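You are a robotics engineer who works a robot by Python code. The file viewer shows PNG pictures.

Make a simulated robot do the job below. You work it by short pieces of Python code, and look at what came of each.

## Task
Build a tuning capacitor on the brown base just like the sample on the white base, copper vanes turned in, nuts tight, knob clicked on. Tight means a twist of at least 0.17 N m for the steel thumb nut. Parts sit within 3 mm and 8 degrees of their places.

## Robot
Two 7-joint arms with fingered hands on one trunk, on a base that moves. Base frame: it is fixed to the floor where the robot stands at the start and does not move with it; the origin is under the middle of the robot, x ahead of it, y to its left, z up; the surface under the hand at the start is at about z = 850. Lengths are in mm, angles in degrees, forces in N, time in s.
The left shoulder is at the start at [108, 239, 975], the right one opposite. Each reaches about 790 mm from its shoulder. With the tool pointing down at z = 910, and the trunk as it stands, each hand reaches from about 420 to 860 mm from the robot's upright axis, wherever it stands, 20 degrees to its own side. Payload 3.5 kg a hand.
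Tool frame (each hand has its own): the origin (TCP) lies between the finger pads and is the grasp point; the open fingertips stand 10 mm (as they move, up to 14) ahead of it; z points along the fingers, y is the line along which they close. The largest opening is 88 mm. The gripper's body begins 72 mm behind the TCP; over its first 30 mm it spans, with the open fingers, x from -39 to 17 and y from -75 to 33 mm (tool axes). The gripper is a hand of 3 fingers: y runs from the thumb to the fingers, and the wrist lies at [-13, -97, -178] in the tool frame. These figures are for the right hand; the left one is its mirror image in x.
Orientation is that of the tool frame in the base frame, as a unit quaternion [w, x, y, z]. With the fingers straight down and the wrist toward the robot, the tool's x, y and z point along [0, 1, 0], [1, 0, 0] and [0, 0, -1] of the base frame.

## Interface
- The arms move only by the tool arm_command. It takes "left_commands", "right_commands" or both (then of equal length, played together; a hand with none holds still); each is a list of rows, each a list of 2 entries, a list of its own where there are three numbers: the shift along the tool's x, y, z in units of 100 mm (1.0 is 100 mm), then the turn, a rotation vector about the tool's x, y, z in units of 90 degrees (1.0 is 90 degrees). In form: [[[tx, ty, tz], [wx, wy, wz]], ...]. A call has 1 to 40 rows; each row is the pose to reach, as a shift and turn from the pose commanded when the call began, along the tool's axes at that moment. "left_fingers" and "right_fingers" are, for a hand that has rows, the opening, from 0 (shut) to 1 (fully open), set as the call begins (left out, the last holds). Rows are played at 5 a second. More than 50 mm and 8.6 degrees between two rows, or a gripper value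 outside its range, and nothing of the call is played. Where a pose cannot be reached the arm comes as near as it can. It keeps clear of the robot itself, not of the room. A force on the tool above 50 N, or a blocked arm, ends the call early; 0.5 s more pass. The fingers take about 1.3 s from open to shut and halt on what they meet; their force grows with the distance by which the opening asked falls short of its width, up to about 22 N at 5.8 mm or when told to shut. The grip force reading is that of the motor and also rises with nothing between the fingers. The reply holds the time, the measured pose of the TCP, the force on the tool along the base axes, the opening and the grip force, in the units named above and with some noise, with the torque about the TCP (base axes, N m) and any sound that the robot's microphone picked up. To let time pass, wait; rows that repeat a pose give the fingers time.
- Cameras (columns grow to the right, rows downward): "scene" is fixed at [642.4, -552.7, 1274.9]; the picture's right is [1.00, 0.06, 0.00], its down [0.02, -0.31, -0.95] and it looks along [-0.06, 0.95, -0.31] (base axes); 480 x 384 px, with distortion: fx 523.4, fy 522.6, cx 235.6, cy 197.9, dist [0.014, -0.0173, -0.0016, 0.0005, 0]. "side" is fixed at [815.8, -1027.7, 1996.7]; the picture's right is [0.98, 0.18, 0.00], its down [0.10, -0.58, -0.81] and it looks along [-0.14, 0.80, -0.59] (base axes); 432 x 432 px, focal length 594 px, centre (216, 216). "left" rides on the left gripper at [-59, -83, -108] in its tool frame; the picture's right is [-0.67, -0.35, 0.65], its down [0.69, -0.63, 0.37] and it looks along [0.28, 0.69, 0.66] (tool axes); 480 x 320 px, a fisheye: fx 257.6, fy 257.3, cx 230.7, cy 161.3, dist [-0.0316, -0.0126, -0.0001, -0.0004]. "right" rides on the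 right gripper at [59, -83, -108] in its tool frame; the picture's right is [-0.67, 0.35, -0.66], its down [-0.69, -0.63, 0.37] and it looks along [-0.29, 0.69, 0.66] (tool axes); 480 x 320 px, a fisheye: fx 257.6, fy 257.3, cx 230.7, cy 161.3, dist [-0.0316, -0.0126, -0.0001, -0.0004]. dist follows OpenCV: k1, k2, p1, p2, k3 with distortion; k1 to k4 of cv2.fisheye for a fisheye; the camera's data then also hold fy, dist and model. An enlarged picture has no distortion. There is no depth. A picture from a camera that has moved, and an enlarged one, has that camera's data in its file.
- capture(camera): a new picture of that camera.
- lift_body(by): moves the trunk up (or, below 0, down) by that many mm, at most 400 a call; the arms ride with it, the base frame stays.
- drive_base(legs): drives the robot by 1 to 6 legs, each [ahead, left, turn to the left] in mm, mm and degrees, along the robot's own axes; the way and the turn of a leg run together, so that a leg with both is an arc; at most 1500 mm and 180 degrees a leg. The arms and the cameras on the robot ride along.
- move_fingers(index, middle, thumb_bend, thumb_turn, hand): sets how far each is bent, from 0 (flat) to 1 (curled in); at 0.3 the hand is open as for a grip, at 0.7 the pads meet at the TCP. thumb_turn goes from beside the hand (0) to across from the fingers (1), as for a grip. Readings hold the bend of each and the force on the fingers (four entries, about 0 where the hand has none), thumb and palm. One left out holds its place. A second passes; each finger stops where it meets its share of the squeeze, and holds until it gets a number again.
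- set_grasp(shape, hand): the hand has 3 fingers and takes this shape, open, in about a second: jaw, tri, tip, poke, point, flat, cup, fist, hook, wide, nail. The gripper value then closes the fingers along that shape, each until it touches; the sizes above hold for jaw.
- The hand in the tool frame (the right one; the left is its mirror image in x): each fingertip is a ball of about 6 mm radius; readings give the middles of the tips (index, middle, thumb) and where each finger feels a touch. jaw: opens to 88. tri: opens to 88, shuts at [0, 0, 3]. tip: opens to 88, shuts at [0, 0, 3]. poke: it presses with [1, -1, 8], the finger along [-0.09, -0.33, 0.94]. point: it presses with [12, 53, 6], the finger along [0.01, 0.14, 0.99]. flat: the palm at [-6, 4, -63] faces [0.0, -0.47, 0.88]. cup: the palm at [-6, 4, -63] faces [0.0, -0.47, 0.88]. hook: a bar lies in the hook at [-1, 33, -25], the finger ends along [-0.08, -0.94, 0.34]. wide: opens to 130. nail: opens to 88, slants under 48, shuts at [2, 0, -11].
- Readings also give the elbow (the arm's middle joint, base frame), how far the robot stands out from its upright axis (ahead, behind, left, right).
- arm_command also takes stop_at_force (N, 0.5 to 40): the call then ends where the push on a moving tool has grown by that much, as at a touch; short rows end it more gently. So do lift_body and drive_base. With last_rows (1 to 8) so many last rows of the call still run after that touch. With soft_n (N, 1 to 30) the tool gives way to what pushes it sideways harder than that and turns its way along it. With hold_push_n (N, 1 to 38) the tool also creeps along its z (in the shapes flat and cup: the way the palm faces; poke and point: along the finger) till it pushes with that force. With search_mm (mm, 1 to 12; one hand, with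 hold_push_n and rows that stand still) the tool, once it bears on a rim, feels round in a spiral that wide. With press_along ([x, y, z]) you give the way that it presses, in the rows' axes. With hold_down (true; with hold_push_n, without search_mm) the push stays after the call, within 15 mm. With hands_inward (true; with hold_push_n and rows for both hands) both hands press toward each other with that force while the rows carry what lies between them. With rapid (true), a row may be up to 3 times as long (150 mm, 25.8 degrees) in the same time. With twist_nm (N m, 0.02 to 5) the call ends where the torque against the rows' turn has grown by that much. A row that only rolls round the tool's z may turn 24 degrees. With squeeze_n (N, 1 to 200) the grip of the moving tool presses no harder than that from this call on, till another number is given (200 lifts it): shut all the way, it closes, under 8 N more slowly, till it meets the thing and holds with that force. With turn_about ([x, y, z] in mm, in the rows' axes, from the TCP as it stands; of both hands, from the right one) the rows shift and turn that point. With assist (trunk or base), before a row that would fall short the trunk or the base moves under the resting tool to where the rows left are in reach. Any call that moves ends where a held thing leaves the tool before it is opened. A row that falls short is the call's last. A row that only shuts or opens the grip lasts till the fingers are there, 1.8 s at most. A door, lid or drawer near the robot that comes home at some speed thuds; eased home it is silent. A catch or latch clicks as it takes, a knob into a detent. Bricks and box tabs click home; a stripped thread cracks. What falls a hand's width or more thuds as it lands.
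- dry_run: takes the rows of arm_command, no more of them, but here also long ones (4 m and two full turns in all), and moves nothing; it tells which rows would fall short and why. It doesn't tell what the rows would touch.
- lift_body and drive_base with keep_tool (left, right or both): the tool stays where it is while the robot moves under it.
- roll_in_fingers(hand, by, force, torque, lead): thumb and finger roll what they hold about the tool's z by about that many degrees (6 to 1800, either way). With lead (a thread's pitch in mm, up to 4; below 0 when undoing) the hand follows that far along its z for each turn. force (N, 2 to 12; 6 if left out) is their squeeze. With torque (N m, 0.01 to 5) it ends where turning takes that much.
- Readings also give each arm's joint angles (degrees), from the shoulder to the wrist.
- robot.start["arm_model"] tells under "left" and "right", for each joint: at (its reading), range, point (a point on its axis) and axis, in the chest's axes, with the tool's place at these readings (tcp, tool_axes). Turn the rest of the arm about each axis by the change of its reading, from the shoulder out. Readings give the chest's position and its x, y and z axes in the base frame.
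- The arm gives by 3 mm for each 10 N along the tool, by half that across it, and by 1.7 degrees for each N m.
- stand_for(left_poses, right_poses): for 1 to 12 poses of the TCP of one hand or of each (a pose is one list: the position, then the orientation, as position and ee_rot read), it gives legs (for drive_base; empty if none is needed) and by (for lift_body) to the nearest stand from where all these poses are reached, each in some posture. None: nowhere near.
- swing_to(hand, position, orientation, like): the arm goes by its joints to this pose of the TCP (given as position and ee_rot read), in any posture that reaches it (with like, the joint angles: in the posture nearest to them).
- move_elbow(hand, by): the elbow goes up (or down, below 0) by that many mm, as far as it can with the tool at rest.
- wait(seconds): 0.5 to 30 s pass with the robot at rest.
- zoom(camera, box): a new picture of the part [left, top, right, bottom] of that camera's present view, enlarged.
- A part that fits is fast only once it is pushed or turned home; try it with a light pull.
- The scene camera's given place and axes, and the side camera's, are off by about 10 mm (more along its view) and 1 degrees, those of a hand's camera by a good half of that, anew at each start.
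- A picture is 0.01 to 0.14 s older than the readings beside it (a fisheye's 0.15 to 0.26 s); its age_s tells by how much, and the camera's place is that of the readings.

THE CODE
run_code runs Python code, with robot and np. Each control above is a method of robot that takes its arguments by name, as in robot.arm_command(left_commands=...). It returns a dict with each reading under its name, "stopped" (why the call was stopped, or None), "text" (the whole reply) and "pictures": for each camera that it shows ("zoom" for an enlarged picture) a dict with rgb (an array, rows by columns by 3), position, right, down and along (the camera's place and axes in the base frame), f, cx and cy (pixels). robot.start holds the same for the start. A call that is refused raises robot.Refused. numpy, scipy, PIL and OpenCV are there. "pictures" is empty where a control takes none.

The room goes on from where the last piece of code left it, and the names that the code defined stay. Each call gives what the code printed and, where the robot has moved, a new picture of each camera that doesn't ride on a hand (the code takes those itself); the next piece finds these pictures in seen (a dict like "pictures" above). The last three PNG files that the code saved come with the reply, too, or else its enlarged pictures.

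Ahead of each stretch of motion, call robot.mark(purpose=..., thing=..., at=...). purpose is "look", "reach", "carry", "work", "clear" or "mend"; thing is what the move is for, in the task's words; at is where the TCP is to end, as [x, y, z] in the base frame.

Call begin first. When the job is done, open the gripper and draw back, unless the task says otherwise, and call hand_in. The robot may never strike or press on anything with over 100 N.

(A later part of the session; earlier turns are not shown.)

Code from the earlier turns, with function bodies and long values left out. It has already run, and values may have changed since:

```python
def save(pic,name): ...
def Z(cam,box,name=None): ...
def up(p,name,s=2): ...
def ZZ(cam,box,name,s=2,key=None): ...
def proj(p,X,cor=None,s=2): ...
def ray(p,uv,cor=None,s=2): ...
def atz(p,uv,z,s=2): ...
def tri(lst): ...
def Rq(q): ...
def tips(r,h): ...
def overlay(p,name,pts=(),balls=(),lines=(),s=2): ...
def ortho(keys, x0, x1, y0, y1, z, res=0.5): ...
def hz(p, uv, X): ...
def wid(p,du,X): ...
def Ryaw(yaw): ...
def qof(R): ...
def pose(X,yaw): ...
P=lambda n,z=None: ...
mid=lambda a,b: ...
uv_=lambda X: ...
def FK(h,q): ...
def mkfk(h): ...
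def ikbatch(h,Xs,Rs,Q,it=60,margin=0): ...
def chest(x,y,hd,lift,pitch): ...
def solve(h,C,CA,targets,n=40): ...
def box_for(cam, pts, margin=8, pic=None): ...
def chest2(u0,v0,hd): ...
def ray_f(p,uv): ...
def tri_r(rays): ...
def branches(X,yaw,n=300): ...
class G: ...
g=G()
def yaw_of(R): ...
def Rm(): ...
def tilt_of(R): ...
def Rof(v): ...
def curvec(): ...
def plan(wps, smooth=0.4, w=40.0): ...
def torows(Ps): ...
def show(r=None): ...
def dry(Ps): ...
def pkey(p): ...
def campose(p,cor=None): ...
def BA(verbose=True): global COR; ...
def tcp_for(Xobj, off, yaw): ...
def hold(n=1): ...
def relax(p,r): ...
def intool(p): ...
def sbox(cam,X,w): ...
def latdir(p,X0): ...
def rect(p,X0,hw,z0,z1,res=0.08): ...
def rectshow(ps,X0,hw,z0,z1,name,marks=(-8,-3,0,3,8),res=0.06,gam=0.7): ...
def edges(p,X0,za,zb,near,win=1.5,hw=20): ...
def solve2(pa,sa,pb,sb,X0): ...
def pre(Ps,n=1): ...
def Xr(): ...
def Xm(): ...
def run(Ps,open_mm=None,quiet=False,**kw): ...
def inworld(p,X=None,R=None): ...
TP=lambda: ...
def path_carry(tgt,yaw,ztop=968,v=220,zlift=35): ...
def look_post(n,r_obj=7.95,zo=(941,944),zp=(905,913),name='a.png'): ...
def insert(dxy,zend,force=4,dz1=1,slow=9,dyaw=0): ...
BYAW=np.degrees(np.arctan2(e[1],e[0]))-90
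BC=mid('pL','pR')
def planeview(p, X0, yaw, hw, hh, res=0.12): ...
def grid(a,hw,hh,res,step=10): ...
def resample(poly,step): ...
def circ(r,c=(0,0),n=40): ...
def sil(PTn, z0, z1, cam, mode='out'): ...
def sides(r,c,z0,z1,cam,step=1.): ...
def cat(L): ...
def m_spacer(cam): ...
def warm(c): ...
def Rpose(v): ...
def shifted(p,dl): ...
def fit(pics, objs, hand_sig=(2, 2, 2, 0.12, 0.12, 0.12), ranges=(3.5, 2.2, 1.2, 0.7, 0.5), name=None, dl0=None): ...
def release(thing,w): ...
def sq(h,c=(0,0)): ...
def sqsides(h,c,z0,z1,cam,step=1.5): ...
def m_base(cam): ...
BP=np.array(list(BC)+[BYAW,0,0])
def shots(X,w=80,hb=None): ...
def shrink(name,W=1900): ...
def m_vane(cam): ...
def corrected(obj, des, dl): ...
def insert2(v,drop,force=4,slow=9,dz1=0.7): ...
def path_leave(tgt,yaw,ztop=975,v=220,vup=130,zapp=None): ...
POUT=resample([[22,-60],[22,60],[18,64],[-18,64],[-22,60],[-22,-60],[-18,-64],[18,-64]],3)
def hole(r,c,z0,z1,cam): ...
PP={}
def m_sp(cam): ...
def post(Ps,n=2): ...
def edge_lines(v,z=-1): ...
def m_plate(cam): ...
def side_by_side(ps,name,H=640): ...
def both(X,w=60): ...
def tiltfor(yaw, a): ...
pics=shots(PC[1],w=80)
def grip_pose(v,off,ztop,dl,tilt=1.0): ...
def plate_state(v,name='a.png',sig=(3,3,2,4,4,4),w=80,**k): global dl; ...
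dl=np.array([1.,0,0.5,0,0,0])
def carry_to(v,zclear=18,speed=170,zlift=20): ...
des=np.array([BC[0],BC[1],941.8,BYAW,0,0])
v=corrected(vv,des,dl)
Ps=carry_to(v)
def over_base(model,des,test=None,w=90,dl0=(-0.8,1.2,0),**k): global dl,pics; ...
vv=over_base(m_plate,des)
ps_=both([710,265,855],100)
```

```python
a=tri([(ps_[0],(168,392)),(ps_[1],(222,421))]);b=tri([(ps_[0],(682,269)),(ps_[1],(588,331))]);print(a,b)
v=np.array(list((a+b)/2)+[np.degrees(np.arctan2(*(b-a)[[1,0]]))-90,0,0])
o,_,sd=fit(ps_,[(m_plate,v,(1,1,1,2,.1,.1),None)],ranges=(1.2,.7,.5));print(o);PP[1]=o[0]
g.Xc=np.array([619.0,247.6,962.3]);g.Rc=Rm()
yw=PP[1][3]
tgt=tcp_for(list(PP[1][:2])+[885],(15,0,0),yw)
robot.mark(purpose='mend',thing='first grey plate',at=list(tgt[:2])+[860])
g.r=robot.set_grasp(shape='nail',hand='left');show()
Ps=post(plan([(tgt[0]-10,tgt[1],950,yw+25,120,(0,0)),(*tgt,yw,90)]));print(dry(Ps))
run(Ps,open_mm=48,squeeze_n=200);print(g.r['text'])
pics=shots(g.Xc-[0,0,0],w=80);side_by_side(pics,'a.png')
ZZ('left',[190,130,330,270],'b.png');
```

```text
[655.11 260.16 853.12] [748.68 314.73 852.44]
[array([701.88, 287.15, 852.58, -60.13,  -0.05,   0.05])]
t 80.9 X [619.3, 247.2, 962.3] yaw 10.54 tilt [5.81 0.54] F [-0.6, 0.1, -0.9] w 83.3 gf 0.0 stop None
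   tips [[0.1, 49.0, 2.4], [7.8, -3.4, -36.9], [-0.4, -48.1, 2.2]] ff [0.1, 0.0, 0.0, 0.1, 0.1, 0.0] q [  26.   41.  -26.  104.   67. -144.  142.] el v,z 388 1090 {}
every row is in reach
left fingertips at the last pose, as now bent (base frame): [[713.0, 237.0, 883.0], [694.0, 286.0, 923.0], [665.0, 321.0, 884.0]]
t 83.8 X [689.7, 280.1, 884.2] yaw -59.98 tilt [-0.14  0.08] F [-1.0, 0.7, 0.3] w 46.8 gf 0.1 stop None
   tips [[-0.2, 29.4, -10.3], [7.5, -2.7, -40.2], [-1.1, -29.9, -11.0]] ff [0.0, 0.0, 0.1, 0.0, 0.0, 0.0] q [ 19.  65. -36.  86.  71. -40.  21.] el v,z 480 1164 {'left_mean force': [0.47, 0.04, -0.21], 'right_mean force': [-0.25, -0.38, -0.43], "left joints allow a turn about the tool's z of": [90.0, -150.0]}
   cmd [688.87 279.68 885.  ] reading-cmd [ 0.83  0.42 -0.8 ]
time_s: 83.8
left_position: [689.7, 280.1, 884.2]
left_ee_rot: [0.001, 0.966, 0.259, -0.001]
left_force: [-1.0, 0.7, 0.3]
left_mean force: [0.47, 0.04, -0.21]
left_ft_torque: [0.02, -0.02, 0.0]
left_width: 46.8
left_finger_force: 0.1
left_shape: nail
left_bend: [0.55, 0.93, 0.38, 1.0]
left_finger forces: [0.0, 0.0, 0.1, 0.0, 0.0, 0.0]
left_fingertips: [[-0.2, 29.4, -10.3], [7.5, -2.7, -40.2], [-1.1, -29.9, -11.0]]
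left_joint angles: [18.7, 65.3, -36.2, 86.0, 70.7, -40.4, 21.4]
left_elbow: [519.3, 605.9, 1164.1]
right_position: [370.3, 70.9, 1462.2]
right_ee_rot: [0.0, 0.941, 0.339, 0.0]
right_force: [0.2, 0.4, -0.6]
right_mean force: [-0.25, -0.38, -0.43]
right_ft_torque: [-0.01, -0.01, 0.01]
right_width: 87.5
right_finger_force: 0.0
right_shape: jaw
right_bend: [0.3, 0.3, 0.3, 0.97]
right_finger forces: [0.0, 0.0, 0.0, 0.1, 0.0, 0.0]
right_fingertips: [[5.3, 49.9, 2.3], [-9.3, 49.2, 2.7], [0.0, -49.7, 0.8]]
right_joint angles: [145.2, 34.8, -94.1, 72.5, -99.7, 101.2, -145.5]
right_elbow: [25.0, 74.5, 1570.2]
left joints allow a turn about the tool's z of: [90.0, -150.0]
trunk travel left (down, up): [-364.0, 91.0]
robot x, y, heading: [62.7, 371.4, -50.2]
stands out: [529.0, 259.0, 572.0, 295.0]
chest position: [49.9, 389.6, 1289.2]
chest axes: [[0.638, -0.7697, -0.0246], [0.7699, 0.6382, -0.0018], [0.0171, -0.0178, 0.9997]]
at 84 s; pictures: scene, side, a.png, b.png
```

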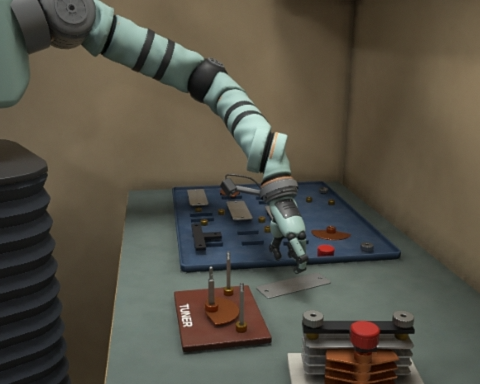

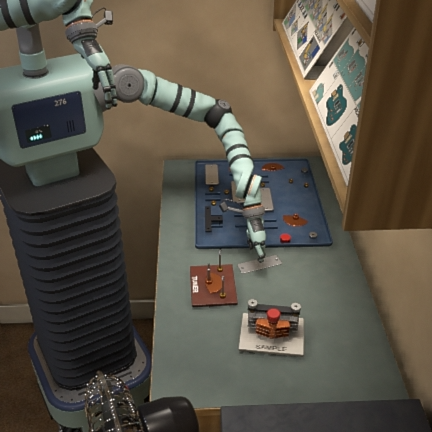

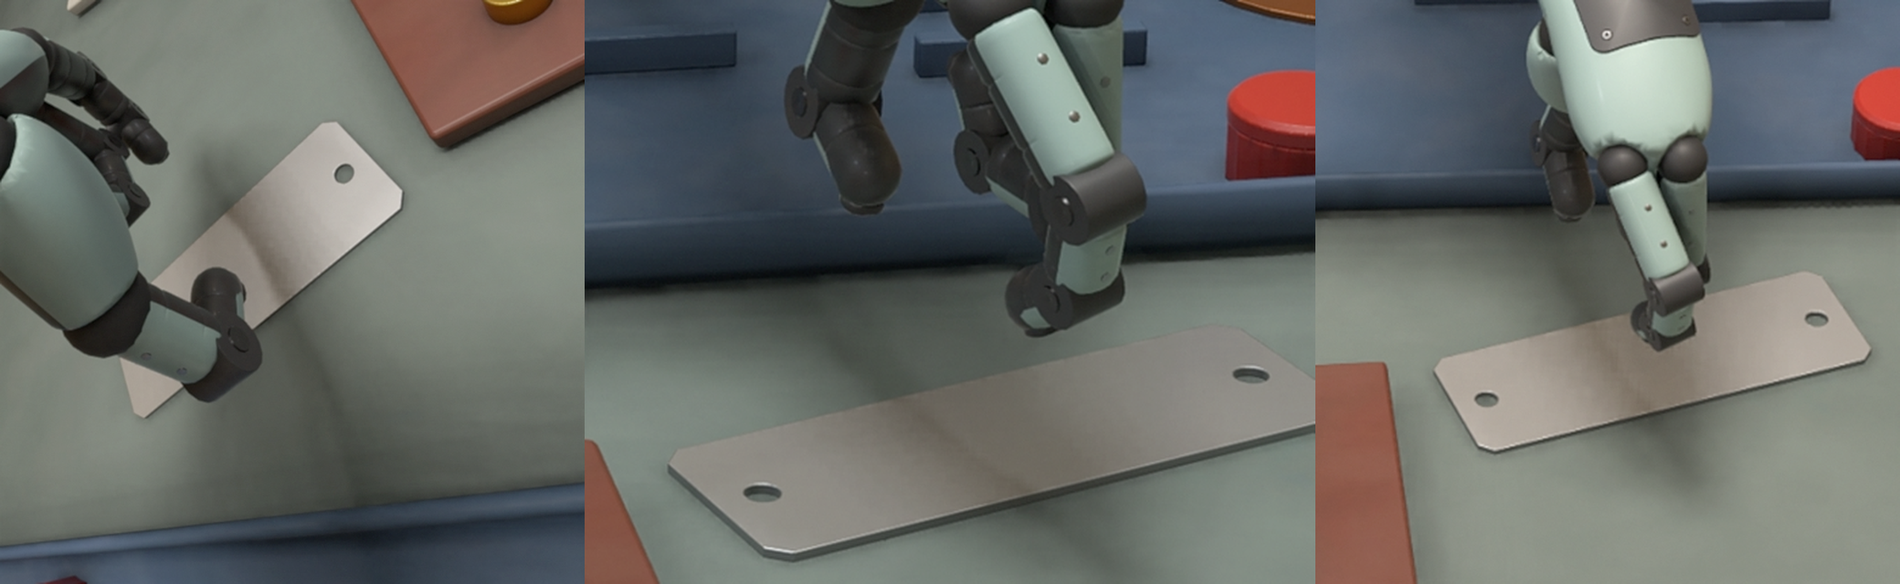

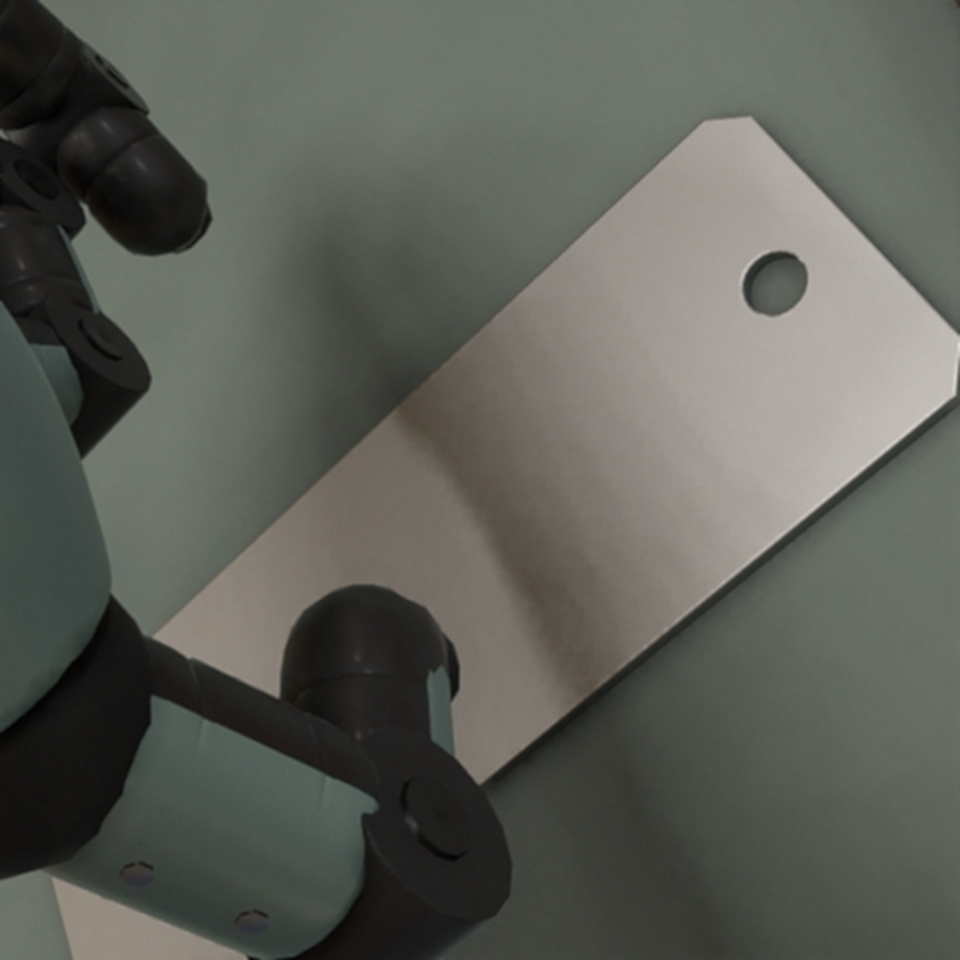

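```python
dl=np.zeros(6)
PP[1]=plate_state(PP[1],sig=(.3,.3,.1,.3,.05,.05),name='c.png')
T_=TP()+dl[:3]
p=ZZ('scene',sbox('scene',(T_[0]+T_[2])/2,40),None);p['rgb']=(255*(p['rgb']/255.)**0.55).astype(np.uint8);overlay(p,'a.png',balls=[(t,6) for t in T_[[0,2]]])
p=ZZ('left',[195,145,275,225],None);p['rgb']=(255*(p['rgb']/255.)**0.55).astype(np.uint8);overlay(intool(p),'b.png',balls=[(t,6) for t in g.r['left_fingertips']])
```

```text
plate [701.84 287.16 852.65 -60.19  -0.04   0.07] hand [-2.03  2.03  5.79] [('left', 0, 91, 99), ('scene', 0, 135, 136), ('side', 0, 132, 135)]
   in tool [15.72  2.75 38.14]
at 84 s; pictures: c.png, a.png, b.png
```

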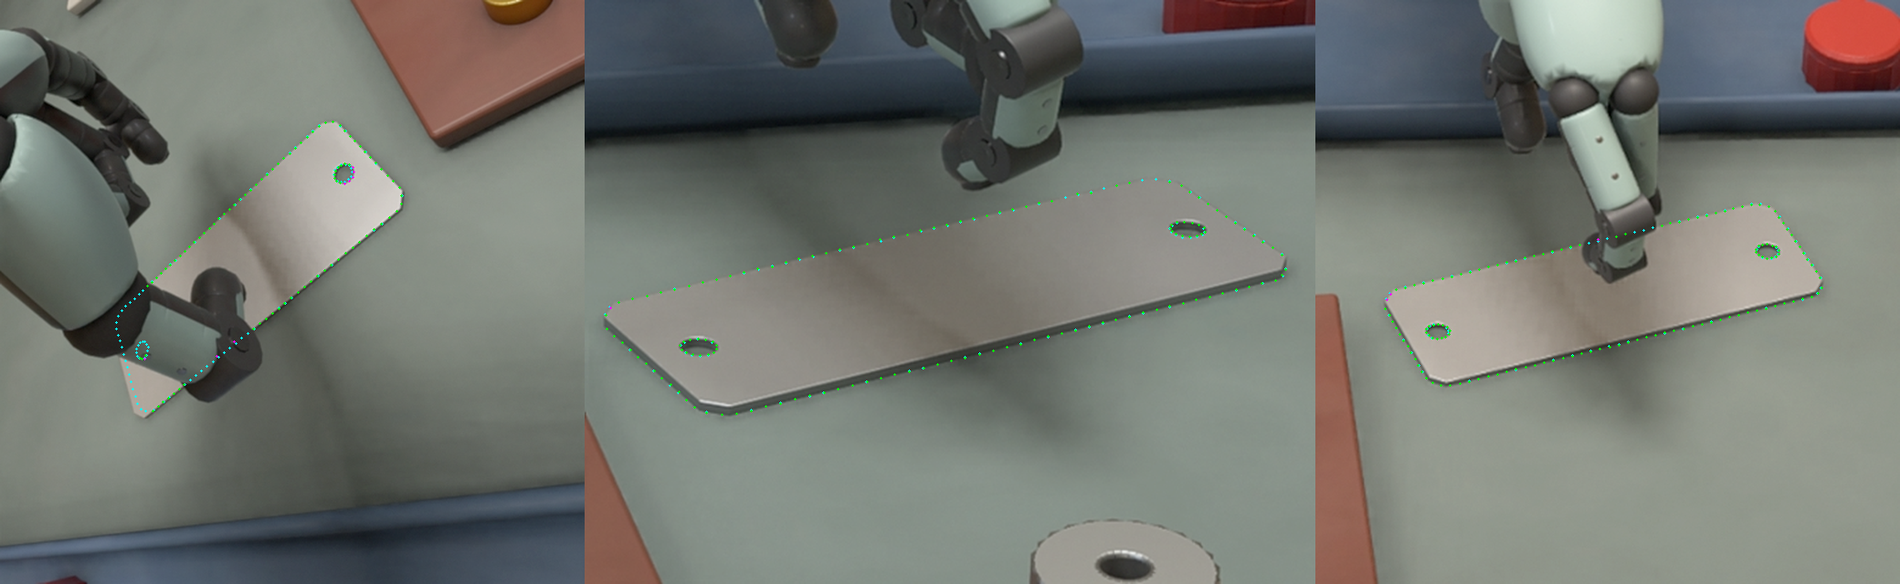

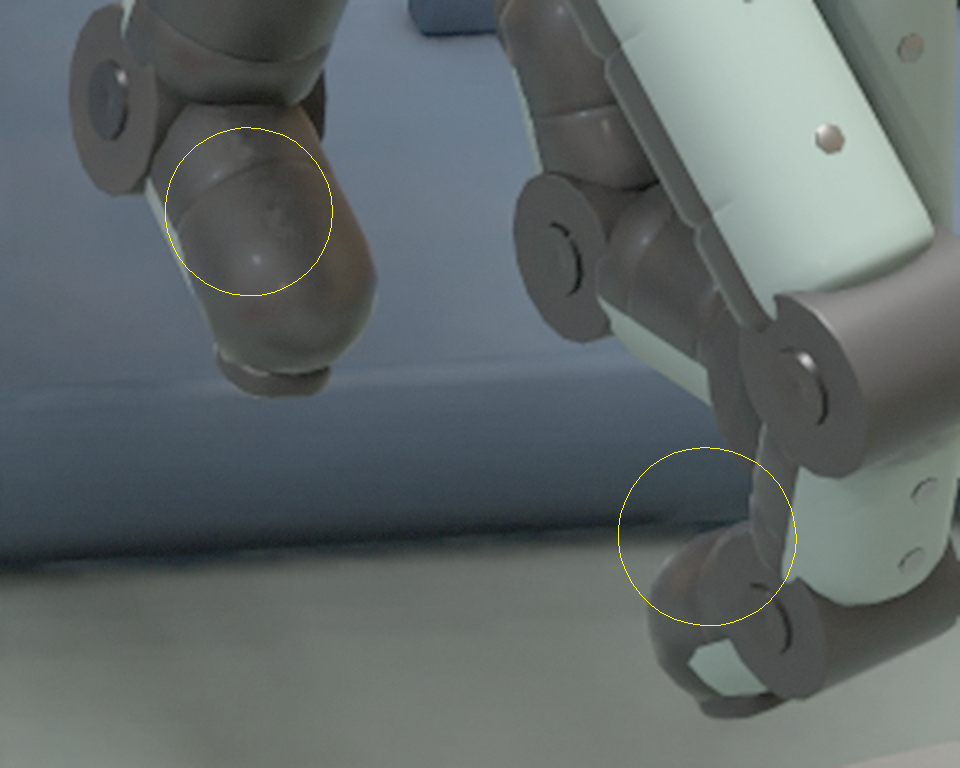

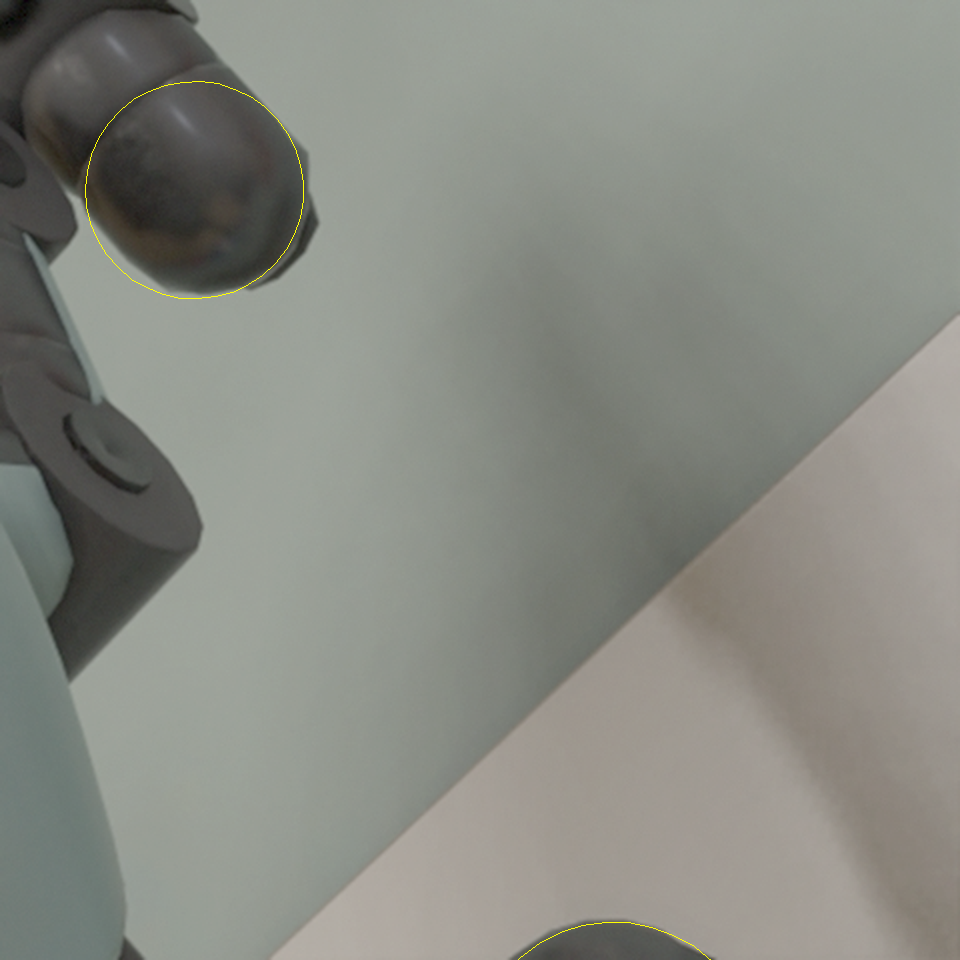

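```python
tgt=tcp_for(list(PP[1][:2])+[853],(13,-0.2,0),yw)-[0.8,0.4,0]
robot.mark(purpose='mend',thing='first grey plate',at=list(tgt[:2])+[848])
run(plan([(*tgt,yw,60)]),quiet=True)
r=robot.arm_command(left_commands=torows(hold(4)),hold_push_n=3);g.r=r;show();g.Xc[2]=Xr()[2]
dl=np.zeros(6)
PP[1]=plate_state(PP[1],sig=(.3,.3,.1,.3,.05,.05),name='c.png')
def gam(p,g_=0.6): q=dict(p);q['rgb']=(255*(p['rgb']/255.)**g_).astype(np.uint8);return q
up(gam(ZZ('scene',sbox('scene',g.Xc+[0,0,10],45),None)),'a.png');up(gam(ZZ('left',[195,145,315,285],None)),'b.png')
```

```text
t 86.2 X [689.4, 280.2, 849.6] yaw -59.98 tilt [-0.14  0.08] F [0.7, -0.4, -0.7] w 46.8 gf 0.1 stop None
   tips [[-0.2, 29.4, -10.3], [7.5, -2.7, -40.2], [-1.1, -29.9, -11.0]] ff [0.0, 0.0, 0.0, 0.0, 0.0, 0.1] q [ 19.  61. -38.  80.  69. -36.  17.] el v,z 471 1147 {'left_mean force': [-0.06, -0.05, -0.39], 'right_mean force': [0.03, 0.04, 0.1], "left joints allow a turn about the tool's z of": [0.0, -150.0]}
plate [701.84 287.1  852.69 -60.17  -0.03   0.09] hand [-2.89  1.2   2.53] [('left', 0, 63, 95), ('scene', 0, 123, 131), ('side', 0, 125, 129)]
   in tool [15.77  2.38 -0.56]
at 86 s; pictures: scene, side, c.png, a.png, b.png
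```

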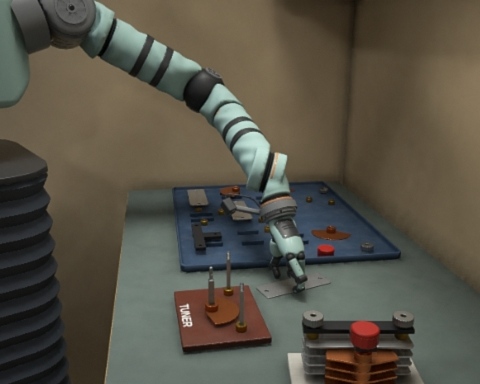

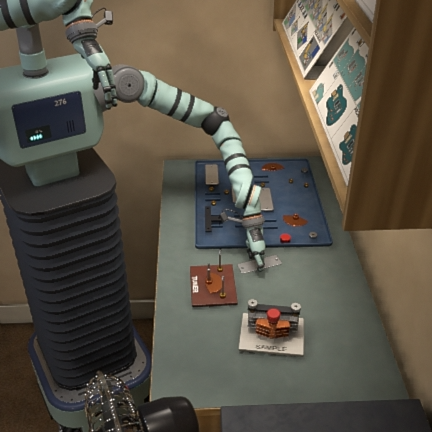

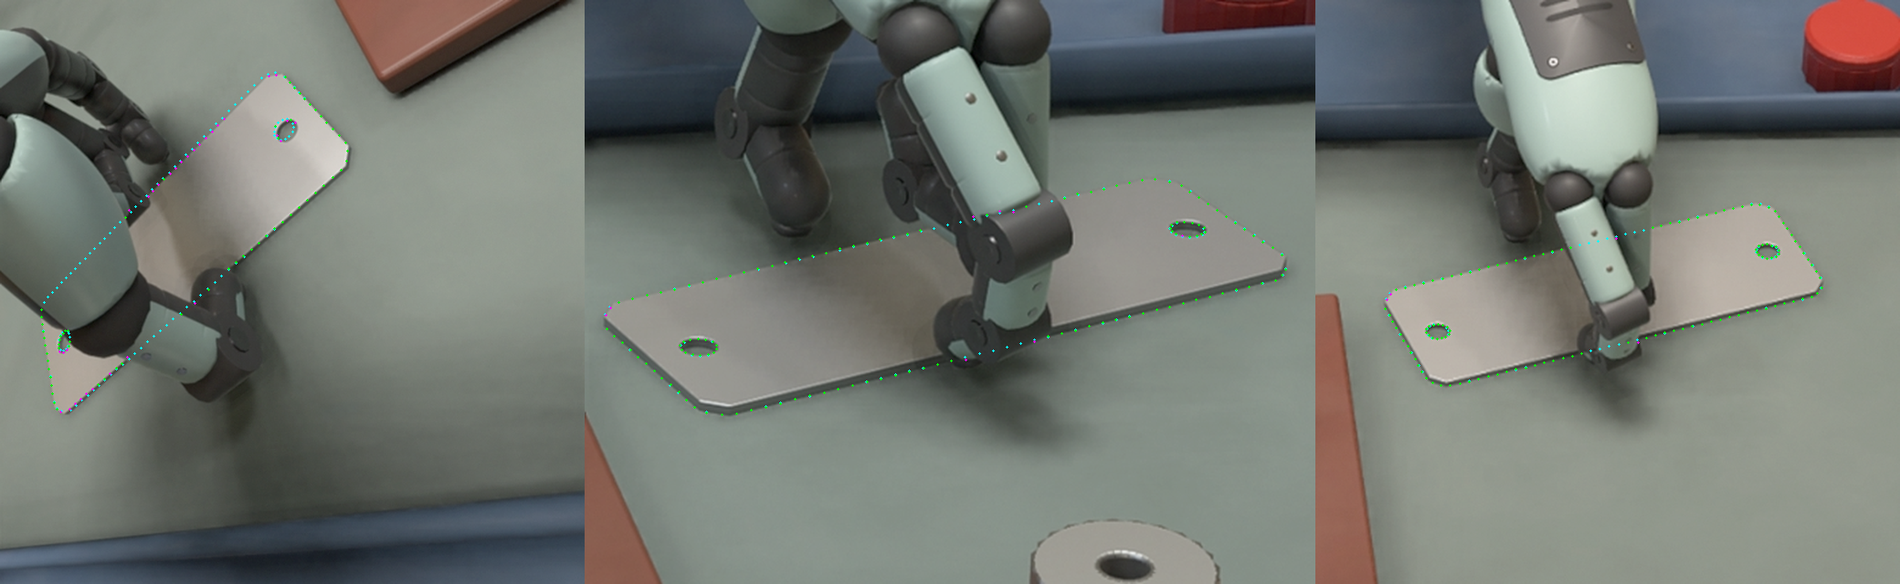

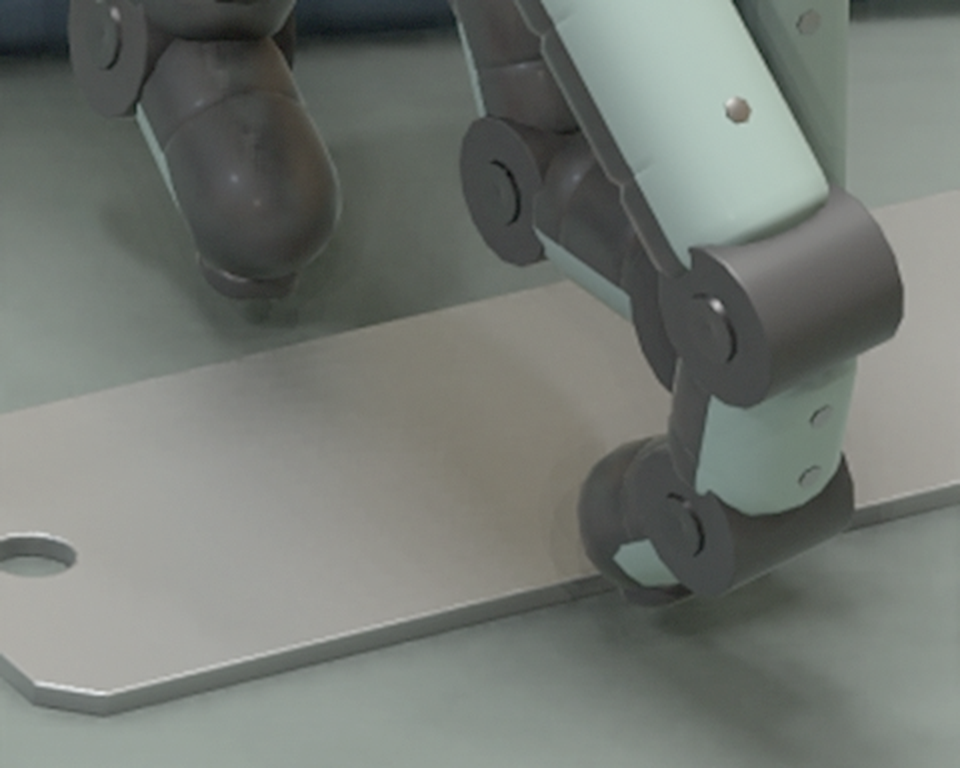

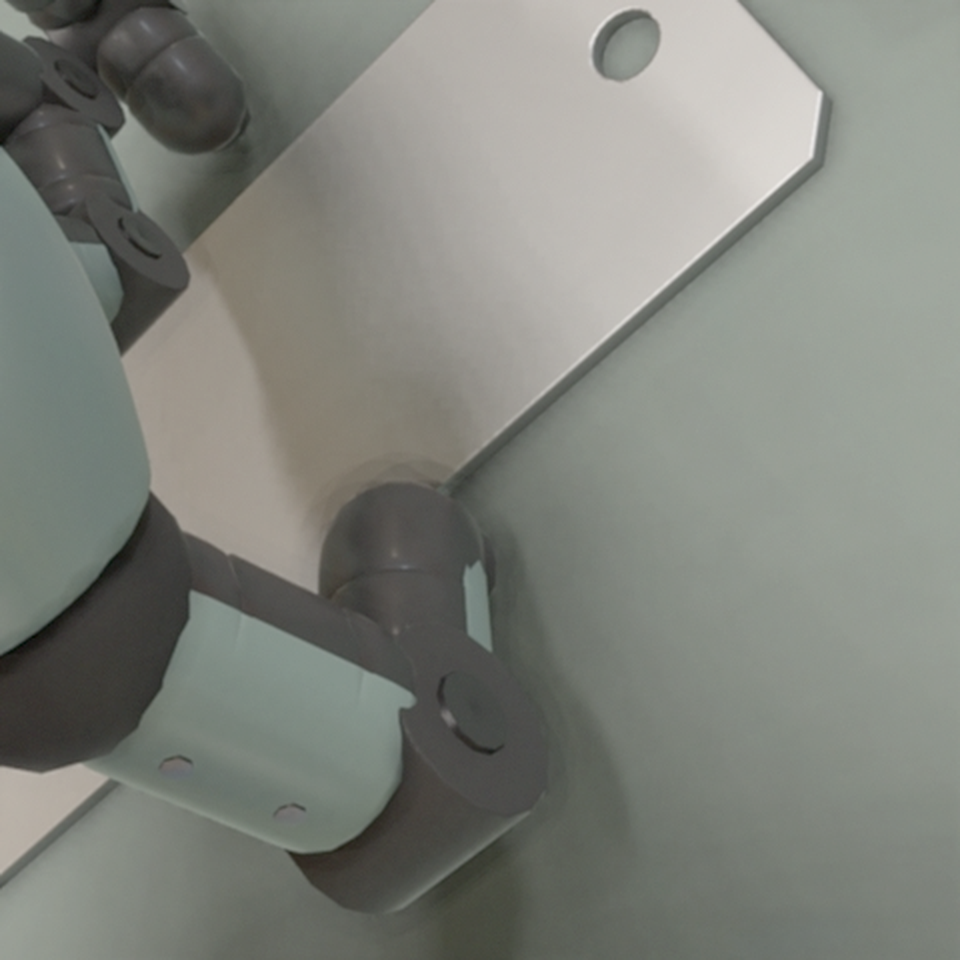

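```python
dl=np.array([-1.,1,4.5,0,0,0])
PP[1]=plate_state(PP[1],sig=(.3,.3,.1,.3,.05,.05),name='c.png',hand_sig=(3,3,4,.12,.12,.12))
r=robot.arm_command(left_commands=torows(hold(7)),hold_push_n=3);g.r=r;show();g.Xc[2]=Xr()[2]
dl[2]=2
PP[1]=plate_state(PP[1],sig=(.3,.3,.1,.3,.05,.05),name='c.png',hand_sig=(3,3,4,.12,.12,.12))
up(gam(ZZ('scene',sbox('scene',g.Xc+[0,0,10],45),None)),'a.png');up(gam(ZZ('left',[195,145,315,285],None)),'b.png')
```

```text
plate [701.84 287.05 852.73 -60.17  -0.02   0.11] hand [-2.94  1.2   2.63] [('left', 0, 65, 94), ('scene', 0, 127, 132), ('side', 0, 126, 129)]
   in tool [15.79  2.45 -0.49]
t 87.8 X [688.9, 282.2, 846.3] yaw -59.98 tilt [-0.14  0.08] F [0.6, 1.6, 3.0] w 47.9 gf 0.0 stop None
   tips [[-0.4, 29.4, -11.2], [7.5, -2.7, -40.2], [-1.1, -29.9, -11.0]] ff [0.2, 0.1, 0.0, 0.1, 2.8, 0.0] q [ 19.  61. -38.  79.  69. -36.  16.] el v,z 470 1141 {'left_mean force': [0.39, 0.08, 1.5], 'left_touch': [None, None, [3.7, -27.8, -4.5]], 'right_mean force': [0.12, -0.22, 0.11], "left joints allow a turn about the tool's z of": [0.0, -150.0]}
plate [701.84 287.03 852.75 -60.19  -0.01   0.1 ] hand [-2.82  1.47  2.11] [('left', 0, 70, 98), ('scene', 0, 126, 129), ('side', 0, 122, 128)]
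   in tool [15.53  2.64 -4.33]
at 88 s; pictures: scene, side, c.png, a.png, b.png
```

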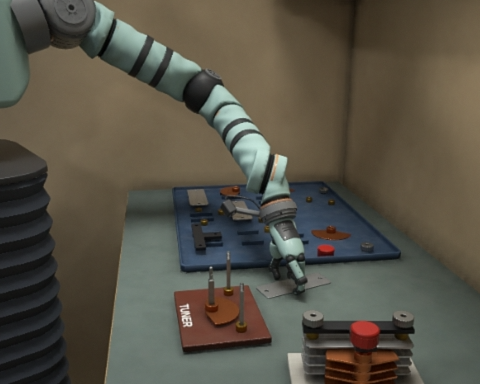

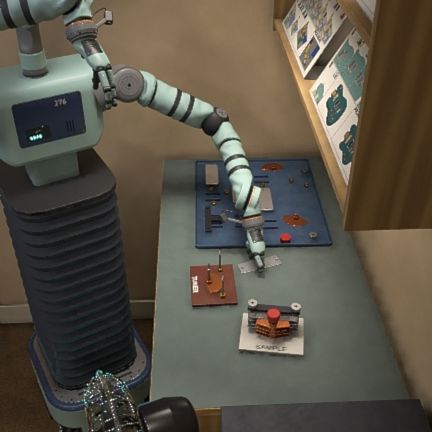

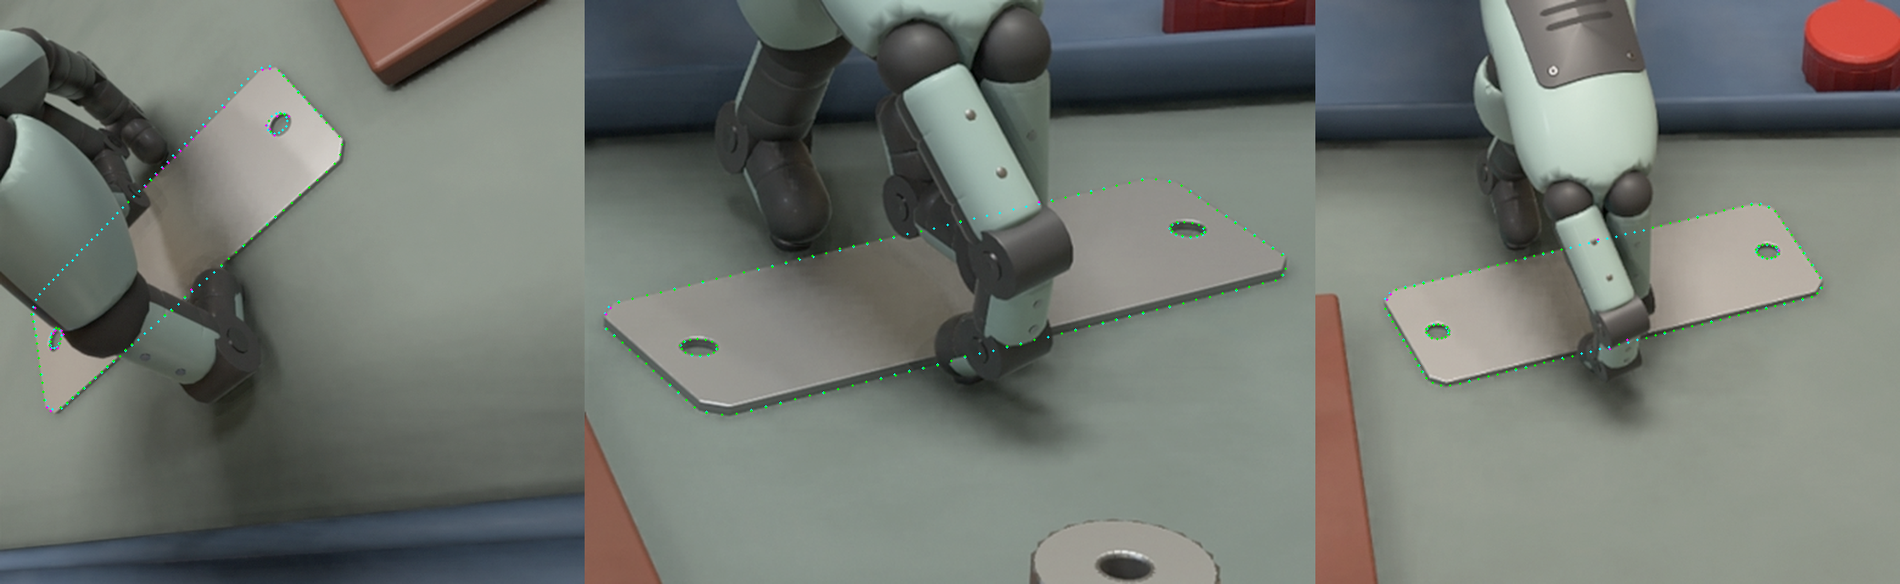

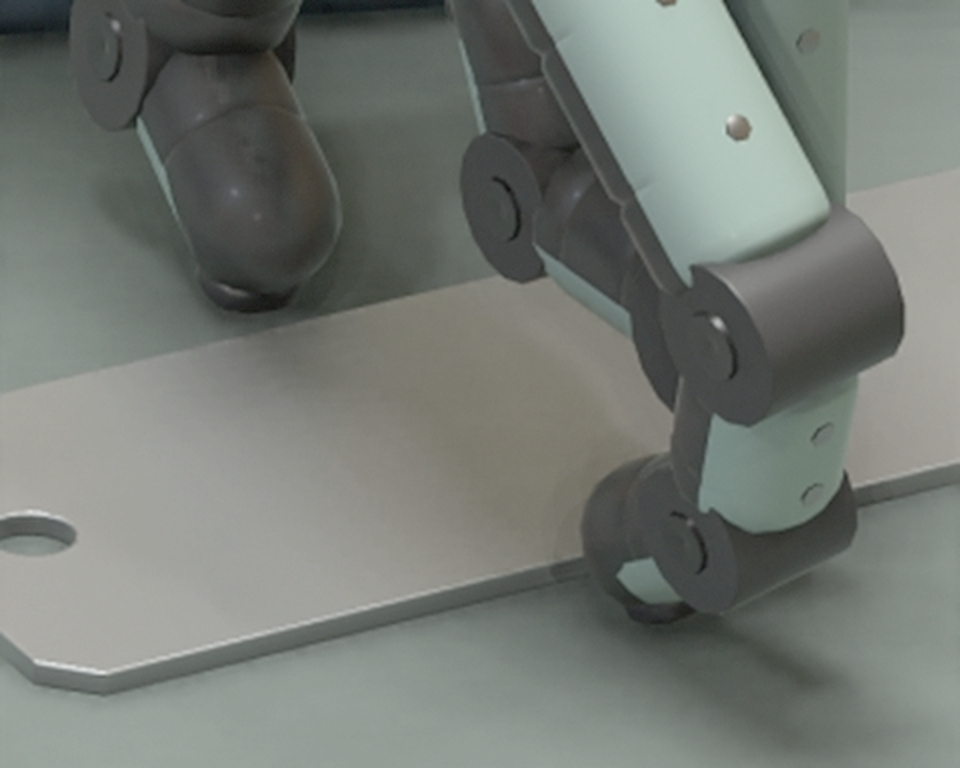

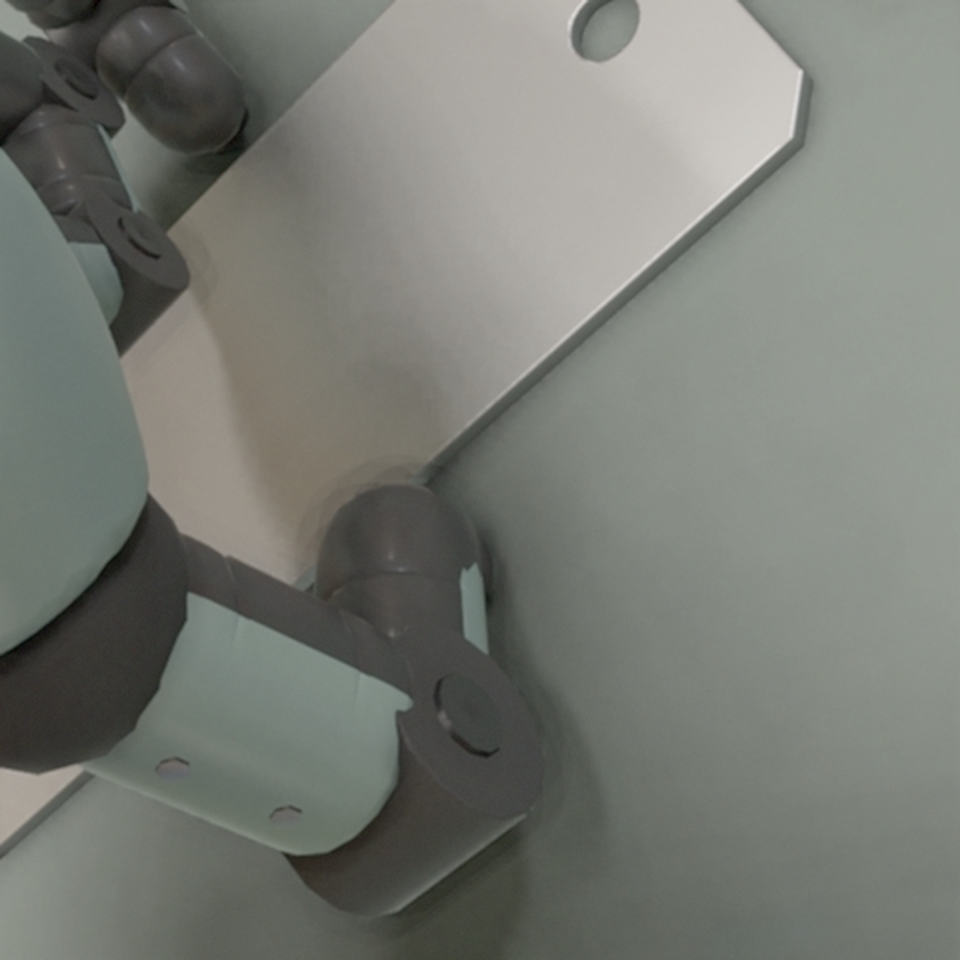

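```python
r=robot.arm_command(left_commands=torows(hold(6)),hold_push_n=3,squeeze_n=5,left_fingers=28/88);g.r=r;show();g.Xc[2]=Xr()[2]
PP[1]=plate_state(PP[1],sig=(2,2,1,3,3,3),name='c.png',hand_sig=(3,3,4,.2,.2,.2))
up(gam(ZZ('scene',sbox('scene',g.Xc+[0,0,10],45),None)),'a.png');up(gam(ZZ('left',[195,145,315,285],None)),'b.png')
```

```text
t 89.4 X [688.4, 279.2, 845.8] yaw -60.09 tilt [-0.25  0.05] F [-0.5, -0.6, 2.8] w 39.1 gf 4.6 stop None
   tips [[-0.9, 23.7, -10.5], [8.0, -3.2, -45.9], [-1.3, -27.4, -10.7]] ff [7.1, 0.1, 0.0, 0.0, 6.0, 0.1] q [ 19.  61. -38.  79.  69. -36.  16.] el v,z 472 1141 {'left_mean force': [0.15, -0.06, 2.72], 'left_touch': [[2.4, 21.1, -6.9], None, [2.2, -23.4, -5.8]], 'right_mean force': [-0.19, -0.02, 0.16], "left joints allow a turn about the tool's z of": [0.0, -150.0]}
plate [700.55 287.99 853.72 -60.93  -1.98  -0.98] hand [-3.62  1.52  3.26] [('left', 0, 64, 76), ('scene', 0, 88, 118), ('side', 0, 101, 128)]
   in tool [15.57  1.61 -4.66]
at 89 s; pictures: scene, side, c.png, a.png, b.png
```

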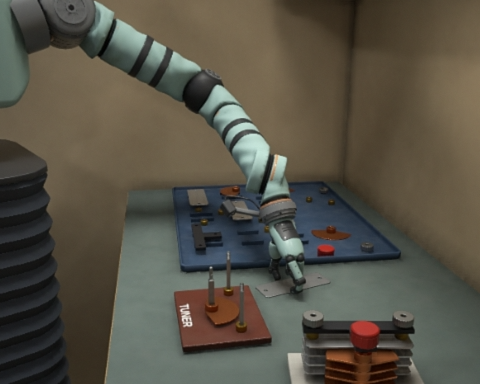

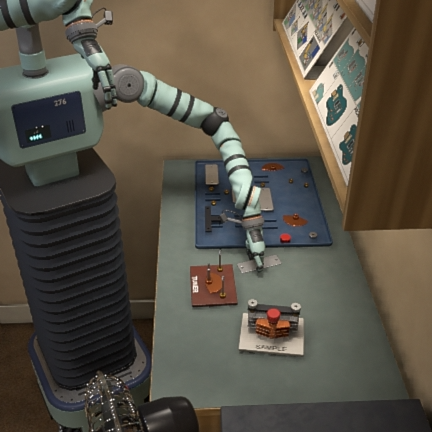

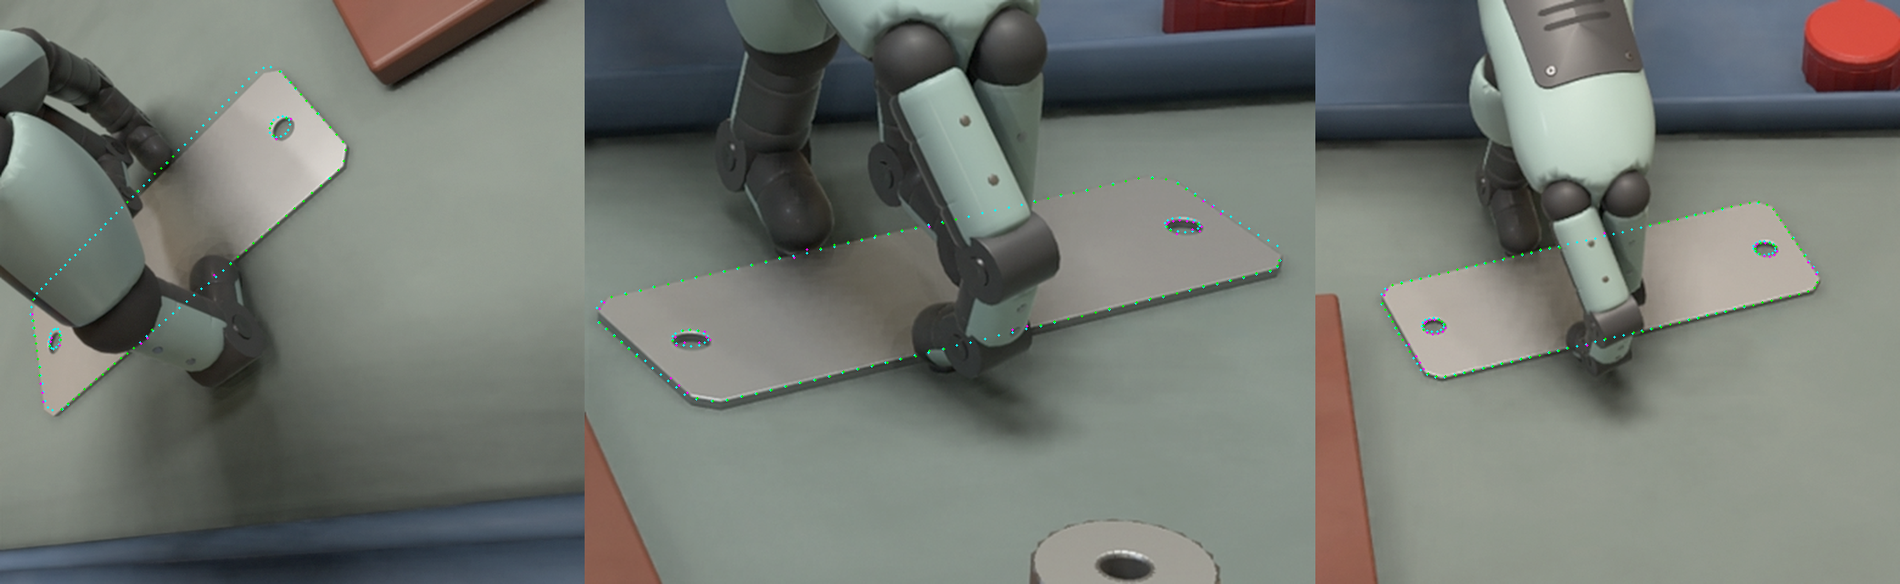

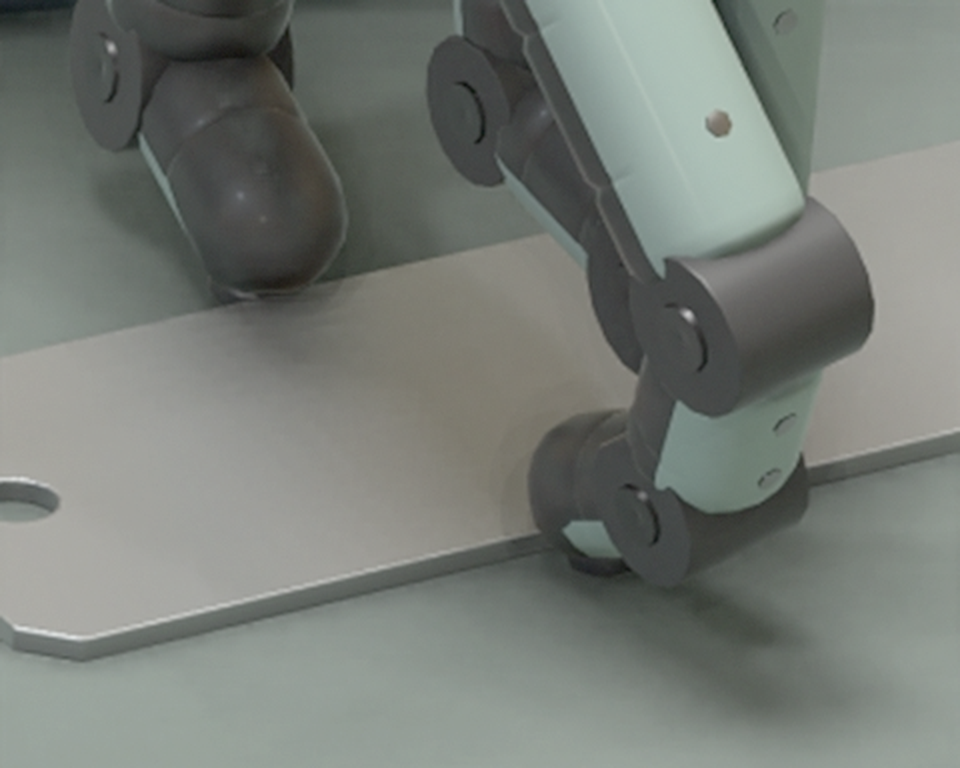

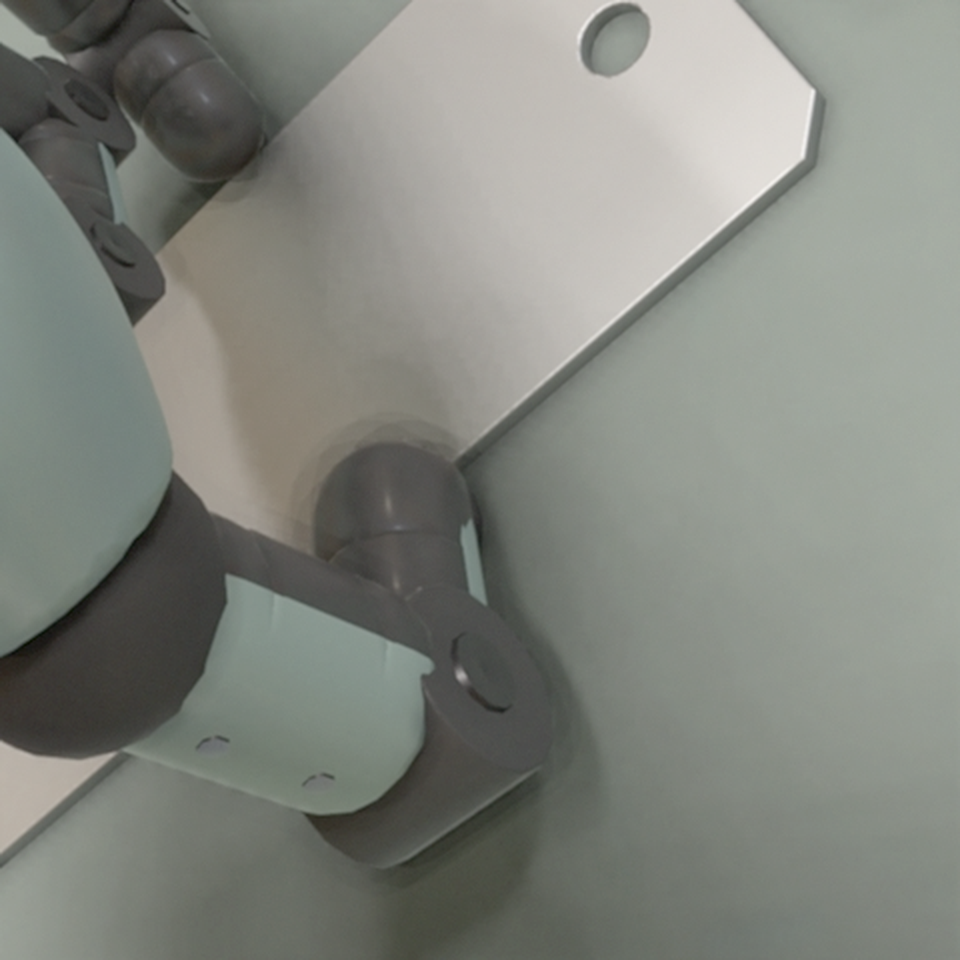

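```python
def m_plate(cam): return cat([sil(POUT,-0.25,-0.15,cam),hole(3.3,(0,53.8),-2,-0.2,cam),hole(3.3,(0,-53.8),-2,-0.2,cam)])
X=Xm()+[0,0,13]
robot.mark(purpose='mend',thing='first grey plate',at=list(X))
run(plan([(*X,None,30)]))
g.r=robot.wait(seconds=0.5);show()
dl=np.array([0,1,2.,0,0,0]);v=PP[1].copy();v[2]=852.7+10;v[4:]=0
vv=plate_state(v,sig=(2,2,4,3,8,8),name='c.png',hand_sig=(2,2,2,.2,.2,.2),ranges=(7,5,3.5,2.2,1.2,.7,.5))
up(gam(ZZ('scene',sbox('scene',g.Xc+[0,0,10],45),None)),'a.png');up(gam(ZZ('left',[195,145,315,285],None)),'b.png')
```

```text
t 90.6 X [687.6, 281.8, 857.9] yaw -59.98 tilt [-0.14  0.08] F [-0.7, 0.3, 0.1] w 38.4 gf 5.4 stop None
   tips [[-1.5, 23.2, -10.2], [6.9, -3.2, -47.6], [-1.3, -27.4, -10.7]] ff [4.9, 0.0, 0.0, 0.0, 4.8, 0.0] q [ 18.  62. -37.  82.  69. -37.  18.] el v,z 474 1150 {'left_touch': [[3.3, 20.8, -4.4], None, [2.7, -24.2, -5.4]], "left joints allow a turn about the tool's z of": [0.0, -150.0]}
   cmd [689.87 280.11 858.8 ] reading-cmd [-2.27  1.69 -0.9 ]
t 91.1 X [687.7, 281.8, 857.8] yaw -59.98 tilt [-0.14  0.08] F [-0.5, 0.3, 0.3] w 38.4 gf 4.9 stop None
   tips [[-1.5, 23.2, -10.2], [6.9, -3.2, -47.6], [-1.3, -27.4, -10.7]] ff [5.0, 0.1, 0.0, 0.1, 4.8, 0.0] q [ 18.  62. -37.  82.  69. -37.  18.] el v,z 474 1150 {'left_mean force': [0.31, -0.05, -0.21], 'left_touch': [[3.4, 20.7, -5.0], None, [2.9, -23.0, -4.9]], 'right_mean force': [-0.38, -0.13, -0.08]}
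plate [700.94 288.77 863.35 -60.73   2.86   0.77] hand [-1.79  0.55 -0.79] [('left', 0, 80, 110), ('scene', 0, 89, 109), ('side', 0, 104, 122)]
   in tool [15.19 -0.63 -5.34]
at 91 s; pictures: scene, side, c.png, a.png, b.png
```

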